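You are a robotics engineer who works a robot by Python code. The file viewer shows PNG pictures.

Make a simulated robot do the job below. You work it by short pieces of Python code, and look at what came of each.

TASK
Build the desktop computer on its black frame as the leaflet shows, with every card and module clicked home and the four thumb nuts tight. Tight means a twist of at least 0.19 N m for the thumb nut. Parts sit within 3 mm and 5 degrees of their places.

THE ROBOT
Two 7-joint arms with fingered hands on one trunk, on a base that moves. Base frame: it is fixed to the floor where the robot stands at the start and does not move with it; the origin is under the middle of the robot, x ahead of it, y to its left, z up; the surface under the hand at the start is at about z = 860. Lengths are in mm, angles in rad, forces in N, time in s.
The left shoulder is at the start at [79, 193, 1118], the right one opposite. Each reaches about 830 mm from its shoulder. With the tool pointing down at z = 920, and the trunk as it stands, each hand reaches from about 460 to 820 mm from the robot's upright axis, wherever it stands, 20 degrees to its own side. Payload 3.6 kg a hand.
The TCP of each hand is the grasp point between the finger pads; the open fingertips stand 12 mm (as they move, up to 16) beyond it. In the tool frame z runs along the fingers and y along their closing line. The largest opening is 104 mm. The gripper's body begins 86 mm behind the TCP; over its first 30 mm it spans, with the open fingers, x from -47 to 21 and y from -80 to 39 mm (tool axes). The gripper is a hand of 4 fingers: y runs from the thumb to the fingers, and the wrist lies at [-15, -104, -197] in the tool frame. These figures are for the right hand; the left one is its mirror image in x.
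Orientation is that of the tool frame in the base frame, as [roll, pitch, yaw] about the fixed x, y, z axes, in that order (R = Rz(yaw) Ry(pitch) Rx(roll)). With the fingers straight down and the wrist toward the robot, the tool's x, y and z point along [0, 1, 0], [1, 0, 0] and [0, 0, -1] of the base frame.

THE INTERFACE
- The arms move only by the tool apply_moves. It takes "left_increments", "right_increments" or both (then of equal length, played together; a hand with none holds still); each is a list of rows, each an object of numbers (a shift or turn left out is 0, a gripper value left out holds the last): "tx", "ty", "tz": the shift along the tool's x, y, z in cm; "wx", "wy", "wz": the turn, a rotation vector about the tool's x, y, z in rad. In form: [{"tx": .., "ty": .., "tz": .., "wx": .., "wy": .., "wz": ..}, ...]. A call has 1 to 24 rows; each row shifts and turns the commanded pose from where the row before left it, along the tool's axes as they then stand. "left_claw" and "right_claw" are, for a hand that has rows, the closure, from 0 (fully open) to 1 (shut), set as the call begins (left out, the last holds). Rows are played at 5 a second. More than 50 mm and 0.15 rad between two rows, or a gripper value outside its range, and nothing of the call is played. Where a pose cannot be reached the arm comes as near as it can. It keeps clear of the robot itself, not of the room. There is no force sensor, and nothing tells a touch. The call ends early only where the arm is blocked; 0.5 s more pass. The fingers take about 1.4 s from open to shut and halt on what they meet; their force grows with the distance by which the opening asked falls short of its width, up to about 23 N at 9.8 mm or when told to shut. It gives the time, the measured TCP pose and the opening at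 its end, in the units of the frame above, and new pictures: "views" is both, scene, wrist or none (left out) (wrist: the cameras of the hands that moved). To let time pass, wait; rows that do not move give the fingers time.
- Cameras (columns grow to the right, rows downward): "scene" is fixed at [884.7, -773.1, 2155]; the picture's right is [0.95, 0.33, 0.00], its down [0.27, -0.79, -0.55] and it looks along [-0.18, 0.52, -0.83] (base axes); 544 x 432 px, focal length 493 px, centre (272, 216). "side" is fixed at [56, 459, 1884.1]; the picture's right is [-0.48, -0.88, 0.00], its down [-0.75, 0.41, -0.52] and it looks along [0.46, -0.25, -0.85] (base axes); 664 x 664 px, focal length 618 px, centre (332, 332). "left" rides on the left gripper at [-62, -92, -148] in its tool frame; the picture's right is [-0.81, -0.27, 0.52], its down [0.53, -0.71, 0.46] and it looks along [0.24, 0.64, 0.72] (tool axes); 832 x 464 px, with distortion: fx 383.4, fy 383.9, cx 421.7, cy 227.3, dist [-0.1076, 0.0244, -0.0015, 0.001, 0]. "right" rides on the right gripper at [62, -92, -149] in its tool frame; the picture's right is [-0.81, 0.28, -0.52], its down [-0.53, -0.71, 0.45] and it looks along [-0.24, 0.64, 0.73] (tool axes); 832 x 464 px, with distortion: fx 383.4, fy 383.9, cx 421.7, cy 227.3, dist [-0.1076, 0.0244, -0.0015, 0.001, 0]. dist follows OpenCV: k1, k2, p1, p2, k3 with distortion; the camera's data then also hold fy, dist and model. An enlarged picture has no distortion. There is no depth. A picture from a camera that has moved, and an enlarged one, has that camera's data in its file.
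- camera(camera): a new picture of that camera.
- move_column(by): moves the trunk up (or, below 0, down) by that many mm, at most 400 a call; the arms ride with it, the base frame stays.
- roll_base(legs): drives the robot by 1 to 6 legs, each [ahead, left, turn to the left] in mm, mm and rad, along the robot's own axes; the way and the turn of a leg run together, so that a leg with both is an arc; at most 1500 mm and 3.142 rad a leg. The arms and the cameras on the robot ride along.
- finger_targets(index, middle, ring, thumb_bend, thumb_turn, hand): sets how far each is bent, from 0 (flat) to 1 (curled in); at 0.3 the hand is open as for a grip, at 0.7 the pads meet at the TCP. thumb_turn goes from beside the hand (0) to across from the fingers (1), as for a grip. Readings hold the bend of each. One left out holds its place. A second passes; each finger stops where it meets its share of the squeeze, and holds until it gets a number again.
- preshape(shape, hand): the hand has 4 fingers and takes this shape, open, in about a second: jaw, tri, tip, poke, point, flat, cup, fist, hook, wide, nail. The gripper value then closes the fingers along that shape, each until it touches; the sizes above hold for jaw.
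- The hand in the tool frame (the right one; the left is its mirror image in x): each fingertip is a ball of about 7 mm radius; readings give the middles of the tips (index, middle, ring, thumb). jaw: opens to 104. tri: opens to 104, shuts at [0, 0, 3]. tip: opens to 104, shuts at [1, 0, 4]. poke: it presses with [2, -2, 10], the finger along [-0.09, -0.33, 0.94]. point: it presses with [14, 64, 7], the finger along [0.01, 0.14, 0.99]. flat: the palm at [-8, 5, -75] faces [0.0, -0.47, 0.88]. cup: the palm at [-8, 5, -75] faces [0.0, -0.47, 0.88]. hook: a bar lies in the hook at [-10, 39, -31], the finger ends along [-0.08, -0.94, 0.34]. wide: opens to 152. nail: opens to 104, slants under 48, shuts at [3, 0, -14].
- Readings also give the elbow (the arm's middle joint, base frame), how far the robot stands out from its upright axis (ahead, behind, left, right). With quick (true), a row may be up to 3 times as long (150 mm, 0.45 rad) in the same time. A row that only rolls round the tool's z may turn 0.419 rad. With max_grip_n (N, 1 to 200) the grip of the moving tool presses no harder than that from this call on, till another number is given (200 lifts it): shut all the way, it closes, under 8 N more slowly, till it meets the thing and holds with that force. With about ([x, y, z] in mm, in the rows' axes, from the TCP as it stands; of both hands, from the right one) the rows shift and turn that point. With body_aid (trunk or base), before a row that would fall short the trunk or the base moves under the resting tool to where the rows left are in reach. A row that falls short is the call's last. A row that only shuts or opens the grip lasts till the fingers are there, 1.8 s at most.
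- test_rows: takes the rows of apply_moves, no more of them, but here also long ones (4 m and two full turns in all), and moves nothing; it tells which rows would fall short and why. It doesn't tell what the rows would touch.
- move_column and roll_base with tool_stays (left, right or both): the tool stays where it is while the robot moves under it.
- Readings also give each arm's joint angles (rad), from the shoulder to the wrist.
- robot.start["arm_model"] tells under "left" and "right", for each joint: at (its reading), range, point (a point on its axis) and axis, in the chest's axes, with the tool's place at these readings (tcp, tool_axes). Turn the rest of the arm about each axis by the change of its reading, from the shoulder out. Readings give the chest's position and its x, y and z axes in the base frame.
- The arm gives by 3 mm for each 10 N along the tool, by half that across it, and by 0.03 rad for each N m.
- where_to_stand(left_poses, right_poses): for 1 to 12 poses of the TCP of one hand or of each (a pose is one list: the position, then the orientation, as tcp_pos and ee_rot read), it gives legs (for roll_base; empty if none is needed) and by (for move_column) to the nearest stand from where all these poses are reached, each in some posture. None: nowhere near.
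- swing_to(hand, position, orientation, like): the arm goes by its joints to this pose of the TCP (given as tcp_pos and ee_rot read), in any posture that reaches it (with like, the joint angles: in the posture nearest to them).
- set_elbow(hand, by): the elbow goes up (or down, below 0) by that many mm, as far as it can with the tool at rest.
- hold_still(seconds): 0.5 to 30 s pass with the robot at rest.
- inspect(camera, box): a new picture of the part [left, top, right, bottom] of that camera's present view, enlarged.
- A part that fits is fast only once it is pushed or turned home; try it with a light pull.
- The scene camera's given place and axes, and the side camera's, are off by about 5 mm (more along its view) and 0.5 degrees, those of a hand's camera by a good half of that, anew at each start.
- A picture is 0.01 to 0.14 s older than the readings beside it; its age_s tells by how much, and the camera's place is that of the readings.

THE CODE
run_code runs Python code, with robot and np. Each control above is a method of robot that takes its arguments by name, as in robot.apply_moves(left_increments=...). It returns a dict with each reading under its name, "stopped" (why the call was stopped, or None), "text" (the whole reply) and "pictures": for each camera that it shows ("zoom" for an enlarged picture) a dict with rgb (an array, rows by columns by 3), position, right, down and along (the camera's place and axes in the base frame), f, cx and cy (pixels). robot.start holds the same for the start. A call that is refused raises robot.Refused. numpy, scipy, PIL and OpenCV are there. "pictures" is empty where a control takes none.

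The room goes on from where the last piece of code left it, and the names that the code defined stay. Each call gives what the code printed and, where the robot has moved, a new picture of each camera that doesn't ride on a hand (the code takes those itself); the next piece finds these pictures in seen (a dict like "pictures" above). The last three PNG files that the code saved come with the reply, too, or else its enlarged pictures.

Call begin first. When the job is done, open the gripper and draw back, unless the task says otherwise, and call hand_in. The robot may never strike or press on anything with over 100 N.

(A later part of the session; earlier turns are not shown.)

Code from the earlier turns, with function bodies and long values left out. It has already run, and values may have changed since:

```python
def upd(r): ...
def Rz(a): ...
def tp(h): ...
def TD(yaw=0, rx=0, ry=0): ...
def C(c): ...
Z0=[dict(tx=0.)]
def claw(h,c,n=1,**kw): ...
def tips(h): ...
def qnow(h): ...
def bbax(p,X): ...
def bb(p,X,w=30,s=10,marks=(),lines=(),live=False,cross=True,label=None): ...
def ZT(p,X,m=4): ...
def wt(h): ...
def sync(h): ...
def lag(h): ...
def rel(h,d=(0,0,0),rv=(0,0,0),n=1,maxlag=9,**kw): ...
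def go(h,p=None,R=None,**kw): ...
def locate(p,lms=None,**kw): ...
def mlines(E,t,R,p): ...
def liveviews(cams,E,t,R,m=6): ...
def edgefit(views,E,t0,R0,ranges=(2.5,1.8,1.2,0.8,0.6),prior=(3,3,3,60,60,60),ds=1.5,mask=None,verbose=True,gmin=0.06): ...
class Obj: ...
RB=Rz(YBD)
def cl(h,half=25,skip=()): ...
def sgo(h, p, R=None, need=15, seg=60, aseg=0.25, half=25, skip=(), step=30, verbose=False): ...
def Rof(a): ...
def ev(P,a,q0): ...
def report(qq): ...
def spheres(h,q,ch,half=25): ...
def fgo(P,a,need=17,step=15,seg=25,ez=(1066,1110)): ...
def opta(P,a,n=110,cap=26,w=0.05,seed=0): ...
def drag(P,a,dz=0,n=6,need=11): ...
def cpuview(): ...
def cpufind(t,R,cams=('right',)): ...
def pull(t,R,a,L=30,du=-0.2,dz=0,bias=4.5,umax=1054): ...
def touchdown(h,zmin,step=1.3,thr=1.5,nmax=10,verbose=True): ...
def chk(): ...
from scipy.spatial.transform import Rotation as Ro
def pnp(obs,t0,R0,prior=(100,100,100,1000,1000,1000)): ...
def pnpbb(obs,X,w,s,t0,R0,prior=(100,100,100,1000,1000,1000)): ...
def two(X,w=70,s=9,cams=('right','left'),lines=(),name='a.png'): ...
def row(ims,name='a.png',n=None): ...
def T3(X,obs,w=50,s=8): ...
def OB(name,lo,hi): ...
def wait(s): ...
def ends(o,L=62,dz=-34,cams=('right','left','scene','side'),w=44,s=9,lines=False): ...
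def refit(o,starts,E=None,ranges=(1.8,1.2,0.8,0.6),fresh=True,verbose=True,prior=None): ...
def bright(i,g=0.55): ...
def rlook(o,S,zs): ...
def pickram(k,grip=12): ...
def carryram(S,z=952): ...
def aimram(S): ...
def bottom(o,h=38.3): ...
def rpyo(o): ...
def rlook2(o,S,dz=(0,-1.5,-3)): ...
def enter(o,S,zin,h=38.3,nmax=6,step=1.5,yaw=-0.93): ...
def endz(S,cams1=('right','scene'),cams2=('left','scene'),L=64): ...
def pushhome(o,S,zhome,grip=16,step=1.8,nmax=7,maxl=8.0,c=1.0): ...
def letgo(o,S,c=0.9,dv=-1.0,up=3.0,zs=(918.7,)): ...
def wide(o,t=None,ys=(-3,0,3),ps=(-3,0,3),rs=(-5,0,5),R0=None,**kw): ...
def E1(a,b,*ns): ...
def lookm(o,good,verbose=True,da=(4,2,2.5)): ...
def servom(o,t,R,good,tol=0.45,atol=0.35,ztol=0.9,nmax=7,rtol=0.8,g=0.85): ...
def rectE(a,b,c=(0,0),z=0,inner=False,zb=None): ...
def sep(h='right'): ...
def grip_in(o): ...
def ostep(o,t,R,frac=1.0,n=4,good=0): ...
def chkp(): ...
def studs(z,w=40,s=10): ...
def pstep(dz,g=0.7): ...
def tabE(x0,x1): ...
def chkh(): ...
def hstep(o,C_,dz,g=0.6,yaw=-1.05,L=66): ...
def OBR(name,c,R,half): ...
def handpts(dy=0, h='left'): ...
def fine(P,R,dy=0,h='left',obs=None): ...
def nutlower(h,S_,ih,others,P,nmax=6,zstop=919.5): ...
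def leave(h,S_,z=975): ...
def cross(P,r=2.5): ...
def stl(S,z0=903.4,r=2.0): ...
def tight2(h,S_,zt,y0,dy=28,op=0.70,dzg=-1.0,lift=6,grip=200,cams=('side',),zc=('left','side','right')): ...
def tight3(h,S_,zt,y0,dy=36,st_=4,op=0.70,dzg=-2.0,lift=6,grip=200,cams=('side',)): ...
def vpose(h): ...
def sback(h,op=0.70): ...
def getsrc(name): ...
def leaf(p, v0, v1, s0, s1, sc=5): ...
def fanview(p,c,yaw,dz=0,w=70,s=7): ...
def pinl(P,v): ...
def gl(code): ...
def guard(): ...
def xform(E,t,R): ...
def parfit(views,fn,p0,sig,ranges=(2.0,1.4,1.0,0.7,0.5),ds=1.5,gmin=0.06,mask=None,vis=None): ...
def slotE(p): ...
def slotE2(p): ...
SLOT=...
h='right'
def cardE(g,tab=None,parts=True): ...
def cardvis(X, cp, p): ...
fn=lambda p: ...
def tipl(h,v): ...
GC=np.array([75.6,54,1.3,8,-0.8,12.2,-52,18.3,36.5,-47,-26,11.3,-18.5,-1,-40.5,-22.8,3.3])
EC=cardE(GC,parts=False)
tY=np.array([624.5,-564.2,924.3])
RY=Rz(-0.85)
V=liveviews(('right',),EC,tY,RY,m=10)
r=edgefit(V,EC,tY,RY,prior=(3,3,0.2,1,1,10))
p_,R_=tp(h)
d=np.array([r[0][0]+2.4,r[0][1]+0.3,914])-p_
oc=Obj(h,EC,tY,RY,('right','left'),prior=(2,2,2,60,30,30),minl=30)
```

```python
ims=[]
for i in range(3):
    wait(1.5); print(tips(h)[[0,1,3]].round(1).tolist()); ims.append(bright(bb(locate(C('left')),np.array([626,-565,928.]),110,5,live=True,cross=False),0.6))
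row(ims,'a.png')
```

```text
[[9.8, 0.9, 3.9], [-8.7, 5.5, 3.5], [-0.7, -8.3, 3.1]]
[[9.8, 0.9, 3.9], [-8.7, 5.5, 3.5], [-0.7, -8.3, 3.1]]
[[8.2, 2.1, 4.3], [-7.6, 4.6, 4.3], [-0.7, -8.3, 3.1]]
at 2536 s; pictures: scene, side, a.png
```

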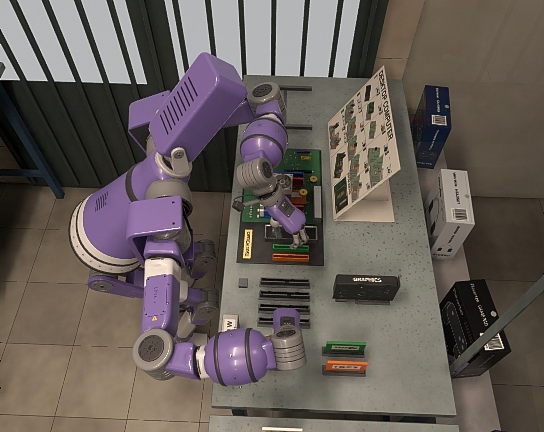

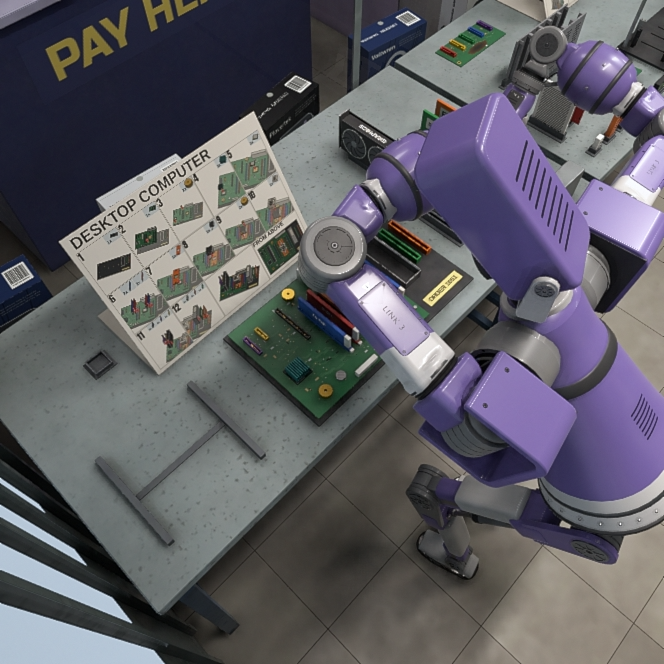

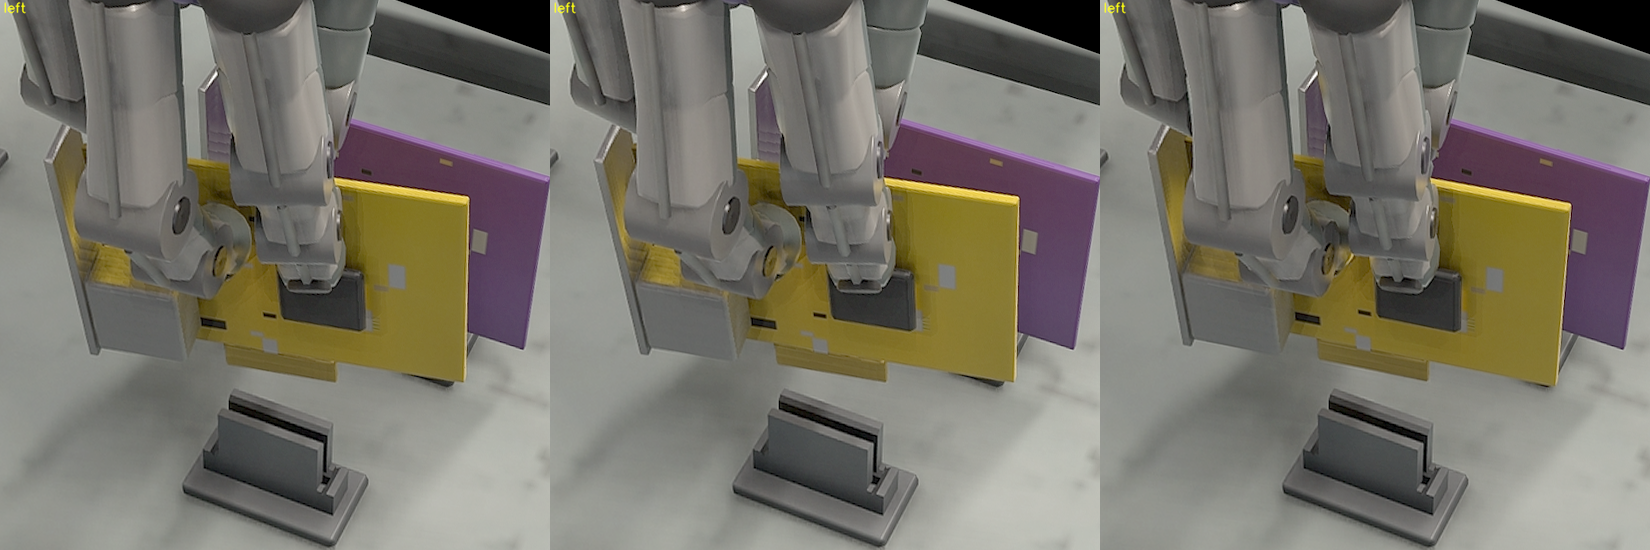

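```python
ims=[]
for i in range(8):
    wait(1.5); print(tips(h)[[0,1,3]].round(1).tolist())
    if i in (1,4,7): ims.append(bright(bb(locate(C('left')),np.array([626,-565,928.]),110,5,live=True,cross=False),0.6))
row(ims,'a.png')
```

```text
[[10.0, 2.1, 3.9], [-7.6, 4.6, 4.3], [-0.7, -8.3, 3.1]]
[[10.0, 2.1, 3.9], [-9.0, 5.9, 4.1], [-0.7, -8.3, 3.1]]
[[8.7, 2.8, 2.7], [-9.0, 5.9, 4.1], [-0.7, -8.3, 3.1]]
[[7.0, 2.9, 4.1], [-9.0, 5.9, 4.1], [-0.7, -8.3, 3.1]]
[[7.0, 2.9, 4.1], [-9.0, 5.9, 4.1], [-0.7, -8.3, 3.1]]
[[8.6, 3.5, 4.1], [-9.0, 5.9, 4.1], [-0.7, -8.3, 3.1]]
[[8.6, 3.5, 4.1], [-9.0, 5.9, 4.1], [-0.7, -8.3, 3.1]]
[[8.6, 3.5, 4.1], [-9.0, 5.9, 4.1], [-0.7, -8.3, 3.1]]
at 2548 s; pictures: scene, side, a.png
```

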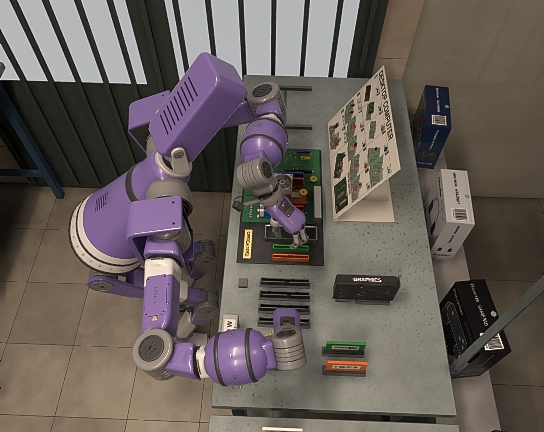

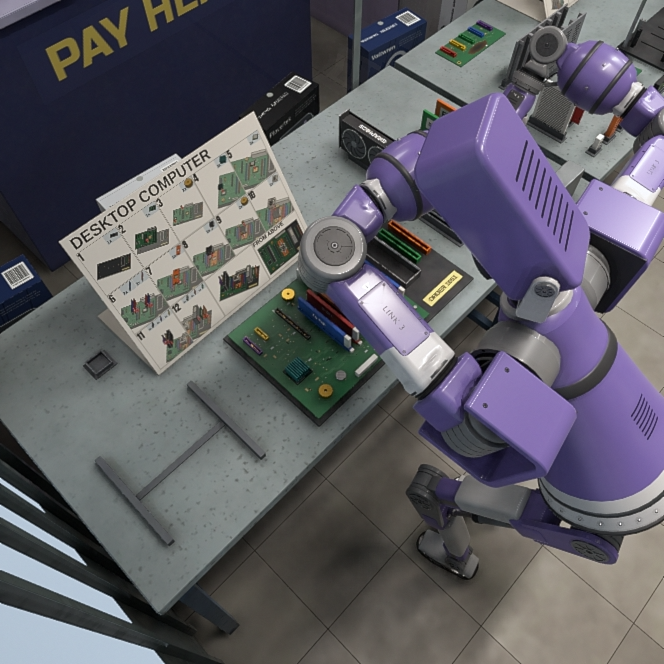

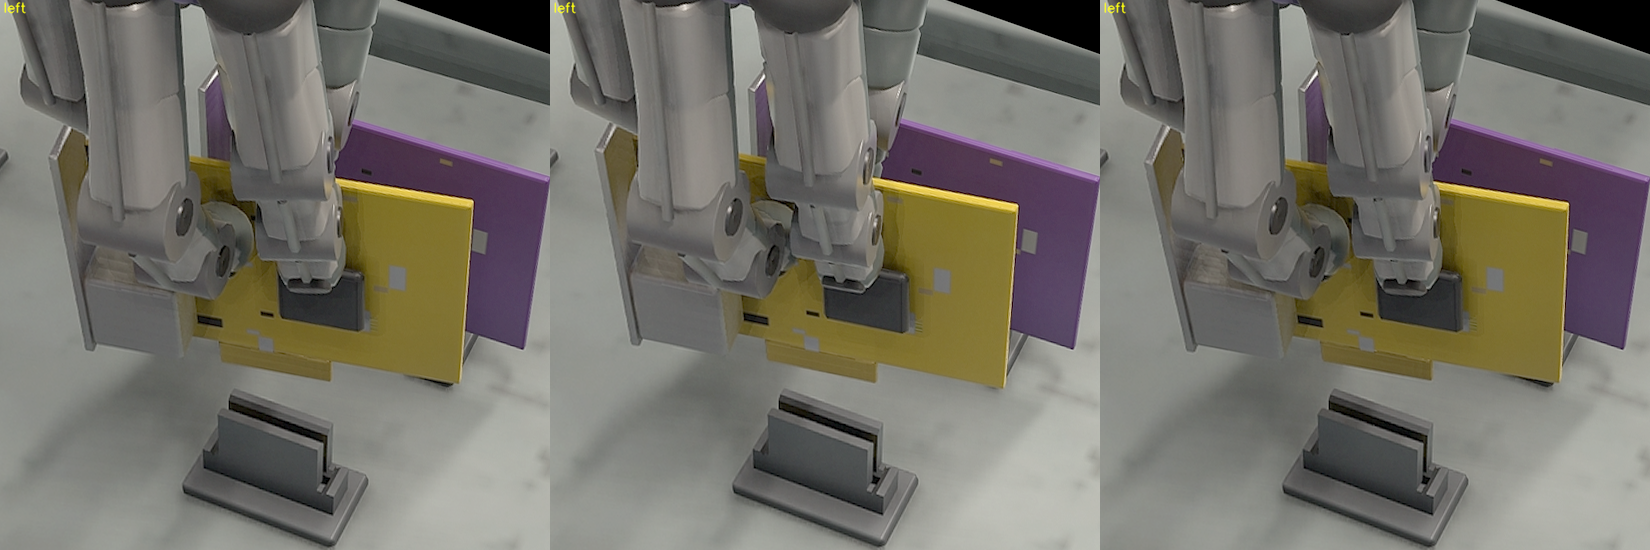

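```python
upd(robot.apply_moves(right_increments=Z0*2,max_grip_n=7))
ims=[]
for i in range(8):
    wait(1.0); print(tips(h)[[0,1,3]].round(1).tolist())
    if i in (1,4,7): ims.append(bright(bb(locate(C('left')),np.array([626,-565,928.]),110,5,live=True,cross=False),0.6))
row(ims,'a.png')
```

```text
[[8.2, 2.9, 3.8], [-9.0, 5.9, 4.1], [-0.7, -8.3, 3.1]]
[[8.2, 2.9, 3.8], [-9.0, 5.9, 4.1], [-0.7, -8.3, 3.1]]
[[8.2, 2.9, 3.8], [-9.0, 5.9, 4.1], [-0.7, -8.3, 3.1]]
[[8.2, 2.9, 3.8], [-9.0, 5.9, 4.1], [-0.7, -8.3, 3.1]]
[[8.2, 2.9, 3.8], [-9.0, 5.9, 4.1], [-0.7, -8.3, 3.1]]
[[8.2, 2.9, 3.8], [-9.0, 5.9, 4.1], [-0.7, -8.3, 3.1]]
[[8.2, 2.9, 3.8], [-9.0, 5.9, 4.1], [-1.2, -7.5, 3.1]]
[[8.2, 2.9, 3.8], [-9.0, 5.9, 4.1], [-1.2, -7.5, 3.1]]
at 2556 s; pictures: scene, side, a.png
```

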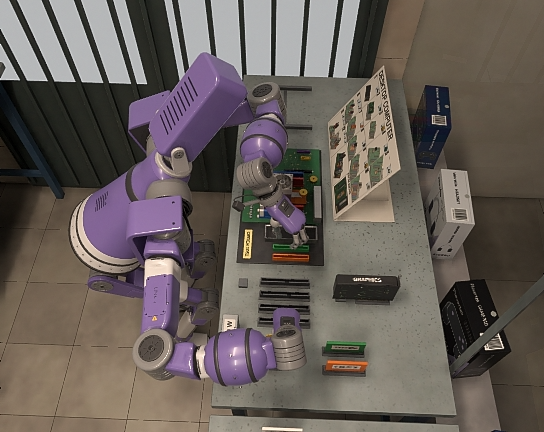

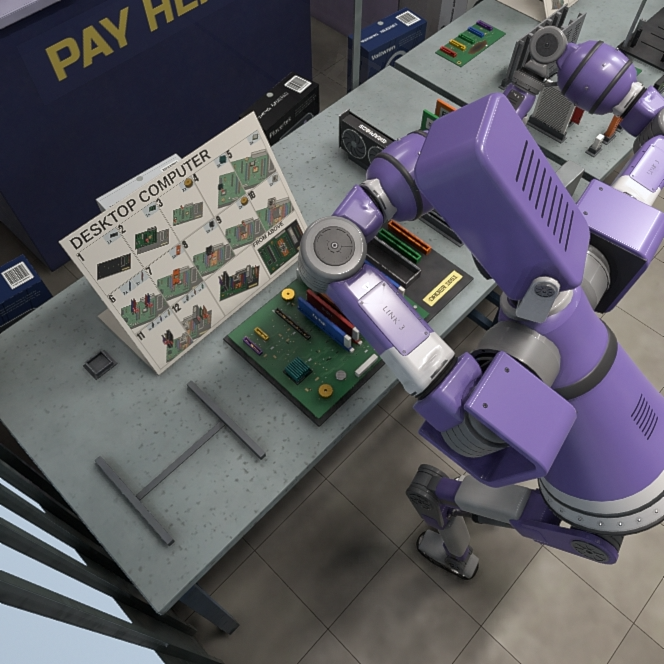

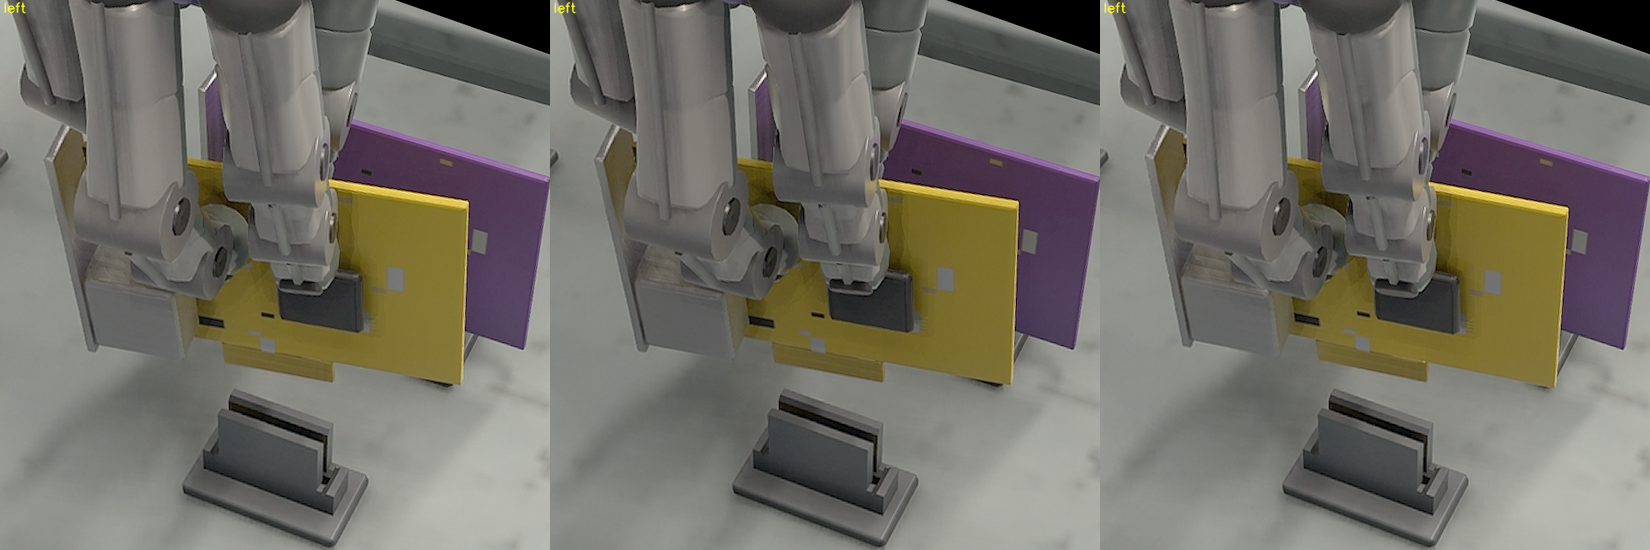

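```python
sgo('left',np.array([620,-100,1045.]),TD(-20)); sgo('left',np.array([600,260,1020.]),TD(-25))
print(tips(h)[[0,1,3]].round(1).tolist())
sgo(h,np.array([630,-560,1060.]),TD(89),half=70,step=20,skip=('cards',))
sgo(h,np.array([690,-250,1065.]),TD(85),half=70,step=25); print(tips(h)[[0,1,3]].round(1).tolist())
sgo(h,np.array([705,75,1060.]),TD(82),half=70,step=25); print(tips(h)[[0,1,3]].round(1).tolist())
sgo(h,np.array([705,75,965.]),TD(82),half=40,step=15,skip=('board',)); print(tips(h)[[0,1,3]].round(1).tolist(),cl(h),qnow(h).round(2))
sgo('left',np.array([680,255,955.]),TD(-35))
VC=[locate(C('right')),locate(C('left')),C('side'),C('scene')]; print([v.get('nLM') for v in VC])
Xc=np.array([705,72,945.])
row([bright(bb(v,Xc,110,4,live=True,cross=False),0.7) for v in VC],'a.png')
```

```text
[[8.2, 2.9, 3.8], [-9.0, 5.9, 4.1], [-0.2, -7.3, 3.2]]
[[8.2, 2.9, 3.8], [-7.9, 3.6, 3.0], [0.5, -8.7, 3.3]]
[[8.2, 2.9, 3.8], [-8.4, 6.3, 4.0], [-0.6, -8.7, 3.1]]
[[8.2, 2.9, 3.8], [-8.4, 6.3, 4.0], [-0.6, -8.7, 3.1]] (55, 'board', 27) [ 2.34  0.11 -1.56  1.4   1.72 -0.98  0.03]
[65, 111, None, None]
at 2586 s; pictures: scene, side, a.png
```

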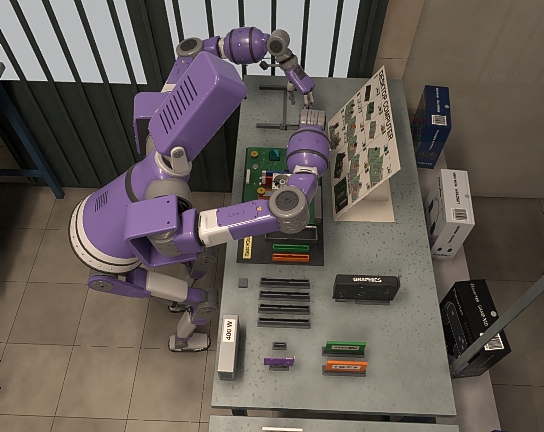

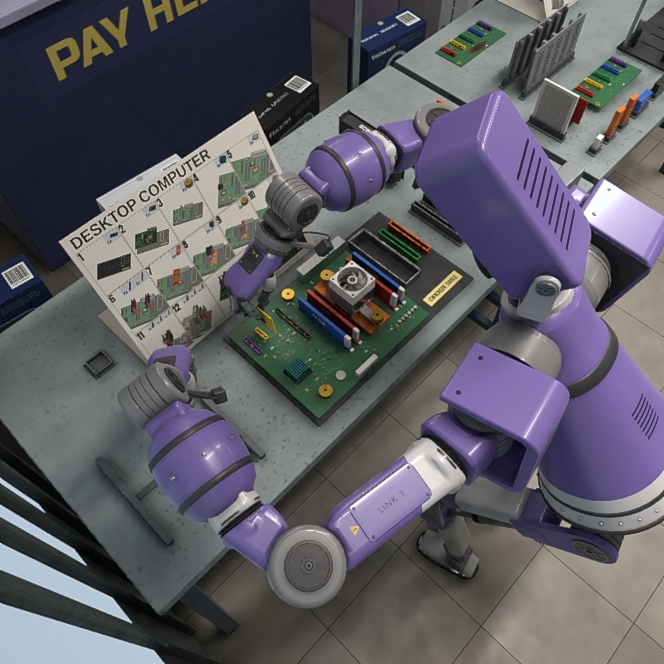

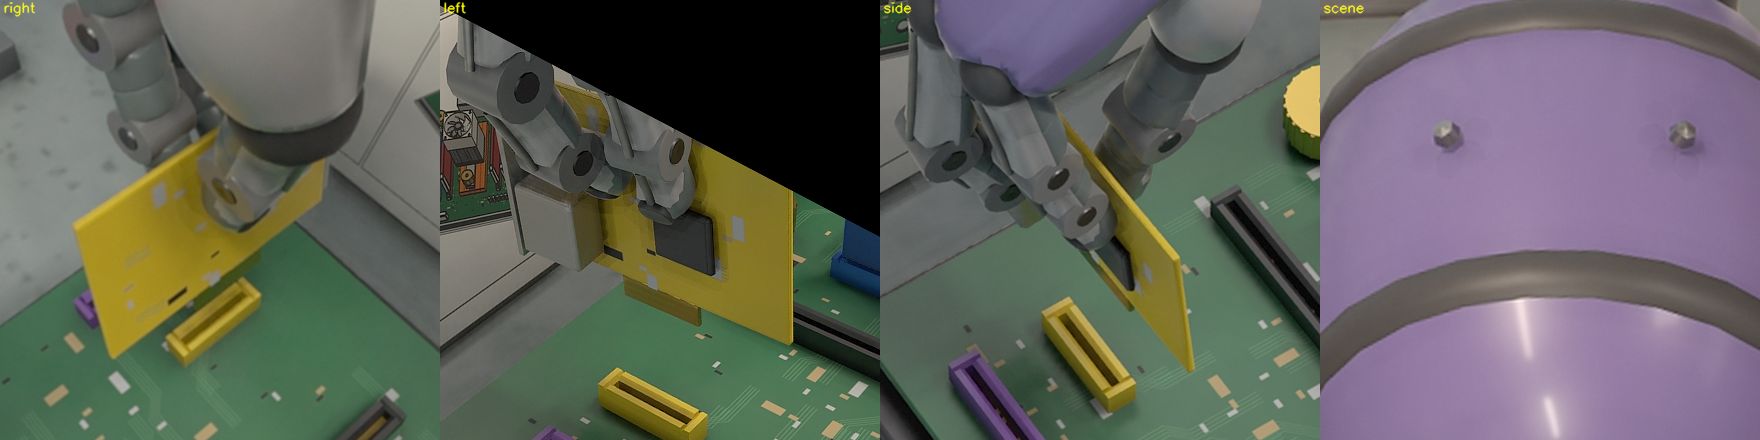

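```python
pr,pl,pd=VC[:3]
obs=[(pr,(-37.8,0,0),(76,223)),(pr,(-37.8,0,-54),(113,358)),(pl,(-37.8,0.8,-54),(352,344)),(pl,(-10.1,0.8,-61),(260,326)),(pl,(14.9,0.8,-61),(186,293)),(pl,(38.5,12.2,-52),(81,254)),(pd,(-37.8,0,0),(296,257)),(pd,(-37.8,0,-54),(313,371)),(pd,(-10.1,0,-61),(251,309))]
t_,R_,e_=pnpbb(obs,Xc,110,4,np.array([703,74,975.]),Rz(0)); print(t_,Ro.from_matrix(R_).as_euler('xyz',degrees=True),e_)
def cvis(X,cp,p):
    t=p[:3]; R=Ro.from_euler('xyz',p[3:6],degrees=True).as_matrix(); x=(X-t)@R; c=(cp-t)@R
    behind=(x[:,1]*np.sign(c[1])<-0.85); s=x[:,1]/(x[:,1]-c[1]); hit=x+(c-x)*s[:,None]
    return ~(behind&(np.abs(hit[:,0])<38)&(hit[:,2]<0)&(hit[:,2]>-54))
fn=lambda p: xform(cardE(p[9:],tab=p[6:9]),p[:3],Ro.from_euler('xyz',p[3:6],degrees=True).as_matrix())
V=[ZT(v,[t_+R_@[a_*46,b_*14,c_] for a_ in(-1,1) for b_ in(-1,1) for c_ in (-68,12)]) for v in (pr,pl,pd)]
p0=np.r_[t_,Ro.from_matrix(R_).as_euler('xyz',degrees=True),-10.1,14.9,-61,GC]; sig=np.r_[2,2,2,3,3,3,1,1,1, 0.2,0.5,0.1,0.2,0.1,0.3,1,1,1,1,1,1,1,1,1,1,0.5]
p,inl,n=parfit(V,fn,p0,sig,ranges=(1.6,1.2,0.9,0.7,0.5),vis=cvis); print(p.round(2),inl,n); PY=p.copy()
row([bright(bb(v,p[:3]-[0,0,32],100,5.6,lines=mlines(fn(p),np.zeros(3),np.eye(3),v),cross=False),0.7) for v in V],'a.png')
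```

```text
[705.77   74.571 976.498] [-4.748  1.707 -0.491] [0.625 0.696 0.646 0.767 1.027 1.951 0.329 0.273 0.432]
[705.7   74.71 976.    -4.82   1.74  -0.6  -10.05  14.31 -61.55  75.61  54.27   1.3    7.98  -0.8   12.18 -51.82  18.52  36.5  -47.18 -26.02  12.11 -18.62
  -0.48 -39.7  -22.89   3.35] 663 749
at 2586 s; pictures: a.png
```

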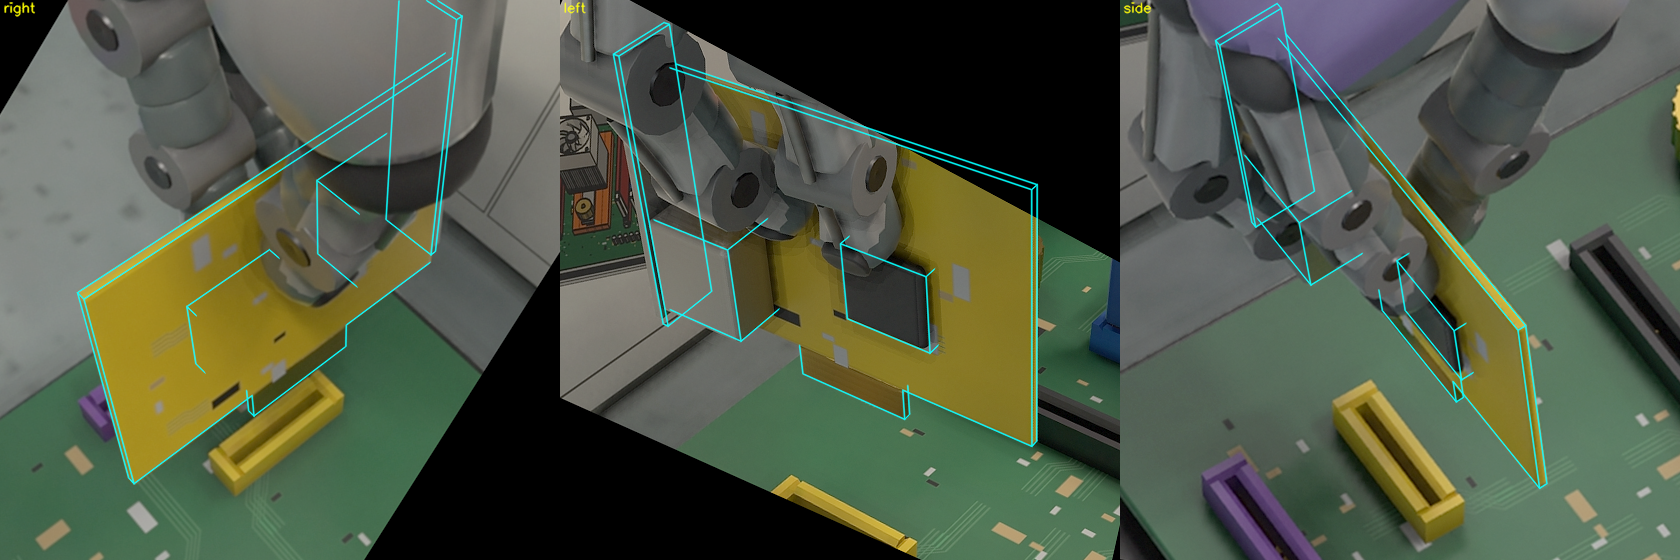

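```python
def cardM(tx0,tx1):
    g=PY[9:]; L,H,bt,bz,by0,by1,bzb,px0,px1,pz0,pz1,py,cx0,cx1,cz0,cz1,cy=g
    E=cardE(g,tab=(tx0,tx1,-61.55),parts=False)
    for (x0,x1,z0,z1,y) in ((px0,px1,pz0,pz1,py),(cx0,cx1,cz0,cz1,cy)):
        E+=[E1(a,b_,(0,1,0)) for a,b_ in (((x0,y,z0),(x1,y,z0)),((x0,y,z0),(x0,y,z1)),((x0,y,z1),(x1,y,z1)))]
    E=[e for e in E if not (e[0][0]>L/2-0.1 and e[1][0]>L/2-0.1 and max(e[0][1],e[1][1])<0 )]
    o=np.array([(tx0+tx1)/2,0,-61.55]); return [(a-o,b_-o,ns) for a,b_,ns in E],o
def look2(o,good,piv=(0,0,47.),da=3.5,verbose=True,held=True):
    if held:
        hp=o.hand(); t,R=hp[0]+hp[1]@o.rel[0],hp[1]@o.rel[1]
    else: t,R=o.t,o.R
    o.V=liveviews(o.cams,o.E,t,R,m=12); kw=dict(prior=o.prior,mask=o.mask,verbose=False)
    best=edgefit(o.V,o.E,t,R,ranges=o.ranges,**kw); ms=''
    if best[2]<good:
        ms='multi'; c=t+R@np.array(piv); st_=[(o.t,o.R)]
        for ax in range(3):
            for s in (-1,1):
                rv=np.zeros(3); rv[ax]=s*np.radians(da); Q=Ro.from_rotvec(rv).as_matrix(); st_.append((c+Q@(t-c),Q@R))
        for t1,R1 in st_:
            r=edgefit(o.V,o.E,t1,R1,ranges=o.ranges,**kw)
            if r[2]>best[2]: best=r
    o.t,o.R=best[0],best[1]; o.inl=best[2]
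    if held: o.grab(hp)
    if verbose: print('t',o.t.round(2),'rpy',rpyo(o).round(2),best[2],ms,'slip',(o.t-t).round(1),'lag',lag(o.h).round(1))
    return best[2]
def servo2(o,t,R,good,tol=(0.45,0.35,0.8),atol=(1.0,0.7,0.6),nmax=8,g=0.8,**kw):
    for i in range(nmax):
        d=np.array(t)-o.t; rv=Ro.from_matrix(R@o.R.T).as_rotvec(); a=np.degrees(rv)
        if (np.abs(d)<tol).all() and (np.abs(a)<atol).all(): return True
        if np.linalg.norm(d)>25: raise RuntimeError('far')
        k=1 if i==0 else g
        o.move(k*d,rv=k*rv); look2(o,good,**kw)
    return False
ECY,o_=cardM(PY[6],PY[7]); R_=Ro.from_euler('xyz',PY[3:6],degrees=True).as_matrix()
oy=Obj('right',ECY,PY[:3]+R_@o_,R_,('right','left','side'),prior=(3,3,3,60,60,60),ranges=(2.5,1.8,1.2,0.8,0.6))
sync(h); n0=look2(oy,0)
print(servo2(oy,SLOT['yellow']+[0,0,12],RB,0.85*n0,tol=(1,1,1.5),atol=(1.5,1,1),nmax=4))
oy.show(dz=20,w=100,sc=5.6,n=3)
```

```text
t [705.89  69.55 914.63] rpy [-4.8   1.72 -0.58] 583  slip [-0.  0.  0.] lag [0. 0. 0.]
t [705.23  76.41 897.02] rpy [-0.12  0.4  -1.15] 611  slip [-0.  -0.2  0. ] lag [-1.7  0.3 -2.4]
t [706.93  75.79 898.69] rpy [ 0.35 -0.17 -0.68] 542  slip [ 0.  0. -0.] lag [ 0.4 -0.4 -2.2]
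t [705.68  74.39 898.81] rpy [-0.17 -0.17 -1.04] 569  slip [-0.1 -0.   0.1] lag [ 0.5 -0.9 -0.9]
True
at 2588 s; pictures: scene, side, a.png
```

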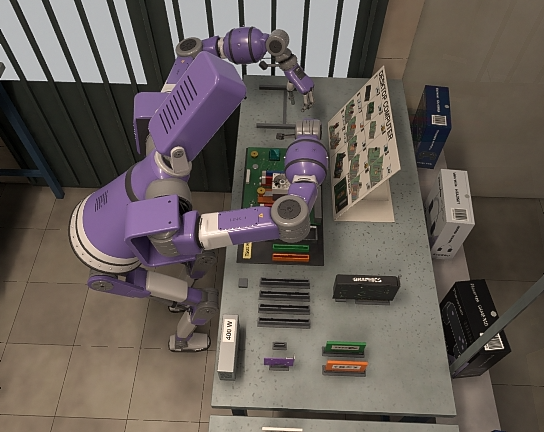

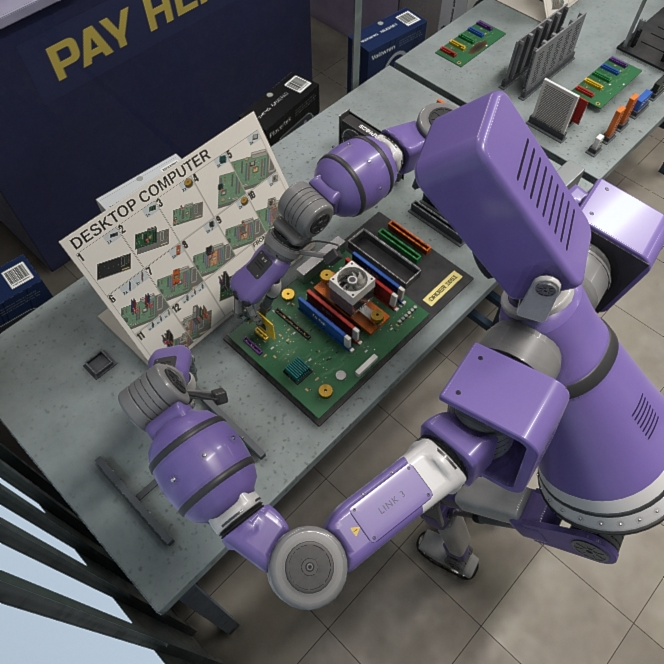

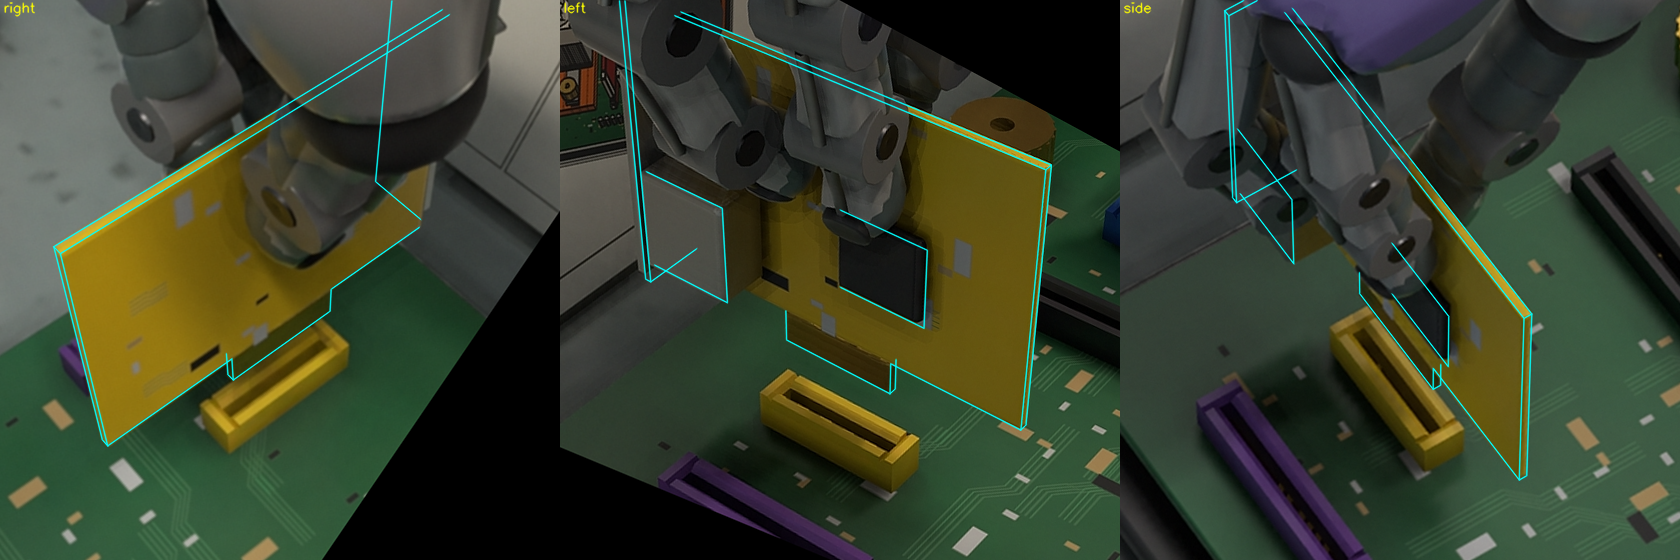

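```python
def enter2(o,S_,good,zin,nmax=7,step=1.5,maxl=3.0,g=0.6,R=None,**kw):
    R=RB if R is None else R
    for i in range(nmax):
        e=S_[:2]-o.t[:2]; rv=Ro.from_matrix(R@o.R.T).as_rotvec()
        if o.t[2]<zin or lag(o.h)[2]>maxl: break
        o.move(np.r_[np.clip(g*e,-0.8,0.8),-step],rv=np.clip(0.5*rv,-0.01,0.01),n=2); look2(o,good,**kw)
SY=SLOT['yellow']
print(servo2(oy,SY+[0,0,2.3],RB,450))
sync(h); enter2(oy,SY,430,882.0)
oy.show(dz=5,w=50,sc=11,n=3)
```

```text
t [704.43  75.4  889.2 ] rpy [-0.1   0.52 -1.16] 591  slip [ 0.1 -0.  -0. ] lag [ 0.3 -0.4 -1.1]
t [704.75  75.48 889.05] rpy [-0.12  0.23 -1.09] 616  slip [ 0. -0. -0.] lag [-0.1 -0.1 -1.1]
t [704.35  75.   888.81] rpy [0.02 0.56 0.15] 506  slip [-0.6 -0.  -0. ] lag [-0.8  0.1 -2.1]
t [705.29  76.15 888.74] rpy [-0.07  0.87 -0.43] 587  slip [-0.5  0.1 -0.1] lag [-1.3  0.6 -1.6]
t [705.28  75.07 888.35] rpy [-0.2  -0.17 -1.18] 619  slip [ 0.1 -0.1  0. ] lag [ 0.9  0.8 -1.8]
True
t [705.54  75.   887.41] rpy [-0.18 -0.06 -1.13] 598  slip [-0.1 -0.  -0. ] lag [-0.4 -1.7  0.8]
t [705.54  75.2  886.14] rpy [-0.06 -0.1  -1.22] 603  slip [ 0.   0.2 -0.1] lag [-0.3 -1.3  1.2]
t [704.87  74.87 884.99] rpy [-0.01  0.42 -0.96] 572  slip [-0.5  0.   0.2] lag [-2.  -1.2  0.4]
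t [705.01  75.11 883.37] rpy [ 0.62  0.04 -0.74] 572  slip [-0.1  0.1 -0.2] lag [-0.5 -0.8  1.8]
t [704.77  75.32 881.56] rpy [-0.24  0.38 -0.41] 482  slip [-0.2 -0.9  0.1] lag [-1.1 -0.2 -0.1]
at 2594 s; pictures: scene, side, a.png
```

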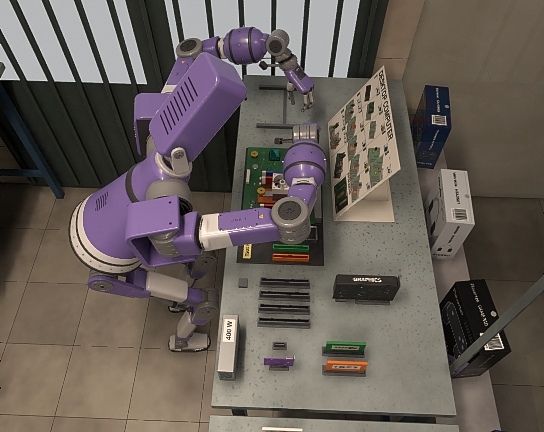

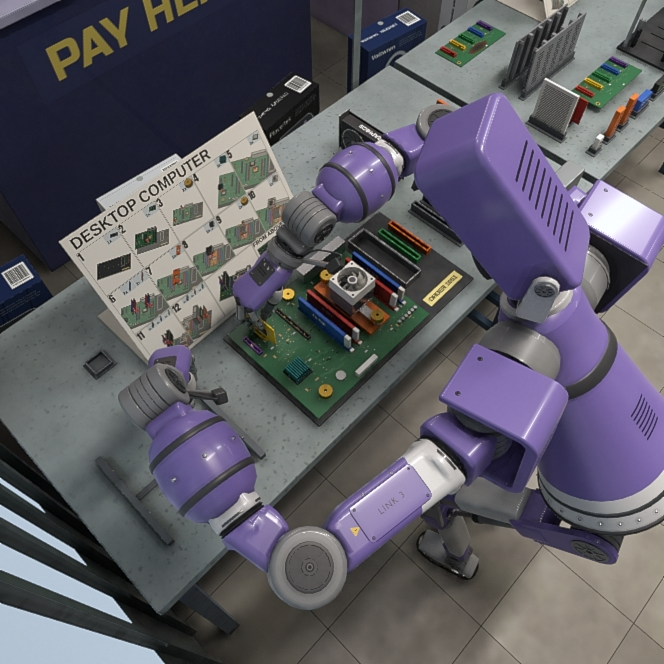

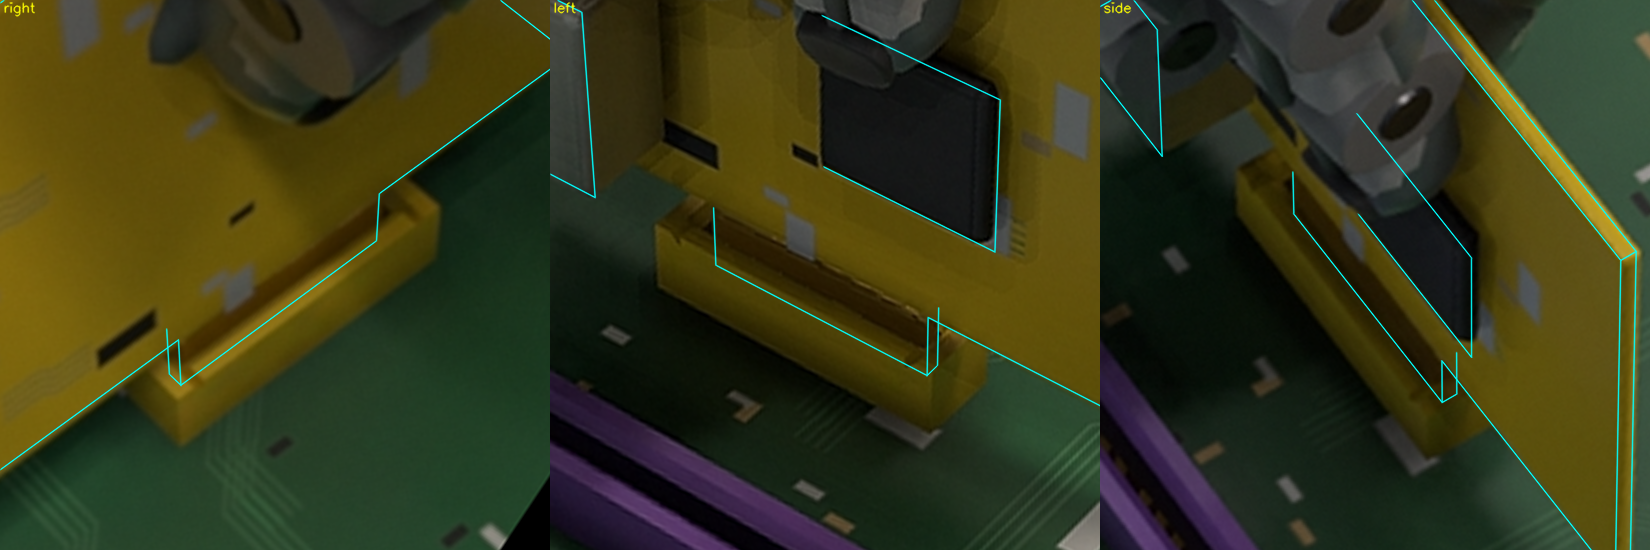

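```python
notab=lambda E:[e for e in E if min(e[0][2],e[1][2])>6]
oy.E=notab(ECY)
upd(robot.apply_moves(right_increments=Z0*2,max_grip_n=14)); look2(oy,0,held=False); oy.grab()
def push2(o,S_,nmax=7,step=1.4,maxl=6.5,R=None,g=0.5):
    R=RB if R is None else R
    for i in range(nmax):
        e=S_[:2]-o.t[:2]; rv=Ro.from_matrix(R@o.R.T).as_rotvec()
        o.move(np.r_[np.clip(g*e,-0.5,0.5),-step],rv=np.clip(0.4*rv,-0.006,0.006),n=2,maxlag=13)
        look2(o,0,held=False); o.grab(); print('      grip',grip_in(o))
        if lag(o.h)[2]>maxl: break
push2(oy,SY,nmax=6,maxl=5.0)
oy.show(dz=15,w=80,sc=7,n=3)
```

```text
t [705.27  75.   881.68] rpy [-0.99  0.07 -1.45] 552  slip [ 0.5 -0.3  0.1] lag [-1.2 -0.2 -0.1]
t [705.62  74.94 880.74] rpy [-0.02 -0.36 -1.45] 450  slip [ 0.4 -0.1 -0.9] lag [-1.5 -0.9  1.5]
      grip [-9.   4.3 48.9  6.9  4.  49.5 -2.6 -4.  48.6]
t [705.14  75.   879.86] rpy [ 0.16  0.03 -1.59] 553  slip [-0.5  0.1 -0.9] lag [-1.2 -1.1  2.2]
      grip [-8.6  4.4 49.   7.3  4.1 49.7 -2.2 -3.9 48.7]
t [705.06  75.01 879.88] rpy [-0.24  0.13 -1.48] 556  slip [-0.1  0.   0. ] lag [-1.6 -1.5  2.2]
      grip [-10.7   3.3  47.2   7.    3.7  48.5  -2.2  -4.9  47.9]
t [705.44  75.24 880.05] rpy [ 0.13  0.11 -1.52] 545  slip [0.4 0.2 0.2] lag [-1.5 -1.5  3.6]
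      grip [-10.7   3.4  47.    7.1   4.4  48.8  -2.4  -4.8  47.8]
t [705.43  75.25 880.04] rpy [ 0.12  0.12 -1.49] 538  slip [-0.  0. -0.] lag [-1.5 -1.6  4.8]
      grip [-10.8   3.2  46.8   7.    4.3  48.7  -2.3  -4.8  47.6]
t [705.4   75.27 880.01] rpy [ 0.12  0.16 -1.5 ] 538  slip [-0.  0. -0.] lag [-1.5 -1.5  6. ]
      grip [-10.9   3.3  46.7   7.    4.4  48.5  -2.4  -4.7  47.4]
at 2599 s; pictures: scene, side, a.png
```

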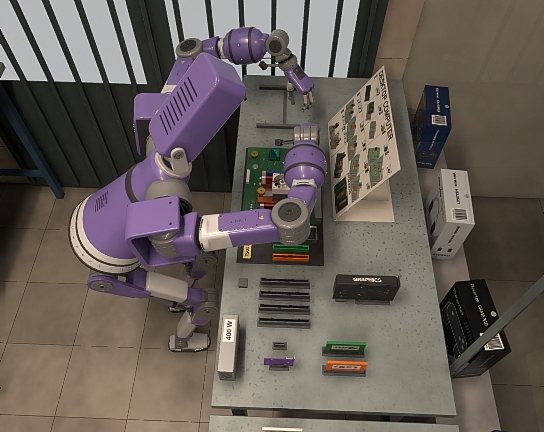

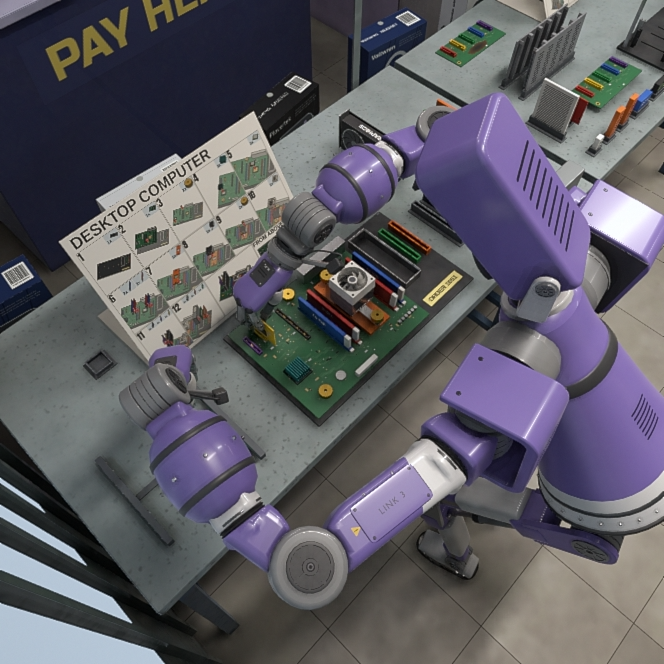

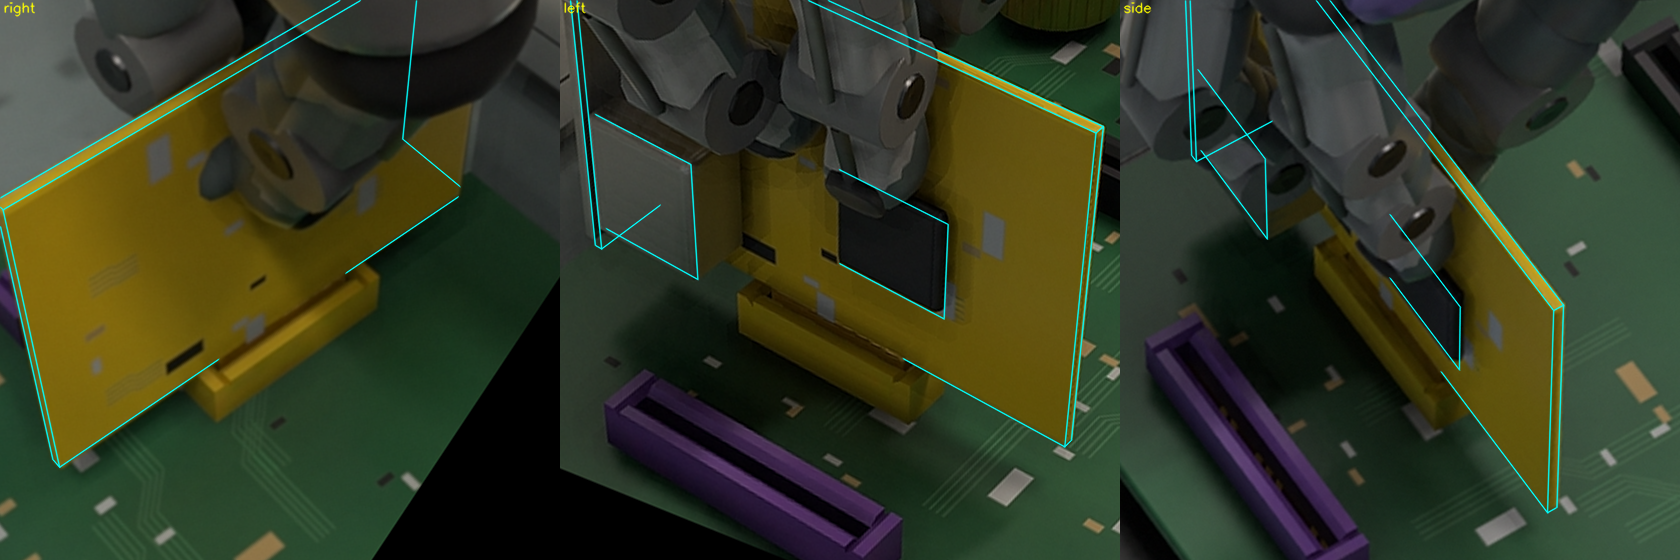

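```python
def release(o,c=0.78,up=(14,25),keep=1.2):
    h=o.h; L=lag(h); rel(h,(0.8*L[0],0.8*L[1],max(0,L[2]-keep)),n=2,maxlag=13); look2(o,0,held=False)
    claw(h,c,n=3); sync(h); look2(o,0,held=False); print('tips',grip_in(o))
    for u_ in up: rel(h,(0,0,u_),n=3)
    look2(o,0,held=False)
release(oy)
oy.show(dz=25,w=100,sc=5.6,n=3)
```

```text
t [705.39  75.27 880.03] rpy [ 0.17  0.17 -1.5 ] 517  slip [-0.  0.  0.] lag [-0.7 -0.7  1.9]
t [705.22  75.34 879.95] rpy [ 0.09  0.28 -1.2 ] 512  slip [-0.2  0.1 -0.1] lag [0. 0. 0.]
tips [-10.6  19.9  48.4   7.6  17.7  49.7  -5.7 -18.5  46.3]
t [705.44  75.24 880.13] rpy [ 0.12  0.1  -1.59] 613  slip [ 0.2 -0.1  0.2] lag [-0.6 -1.4  0.5]
at 2604 s; pictures: scene, side, a.png
```

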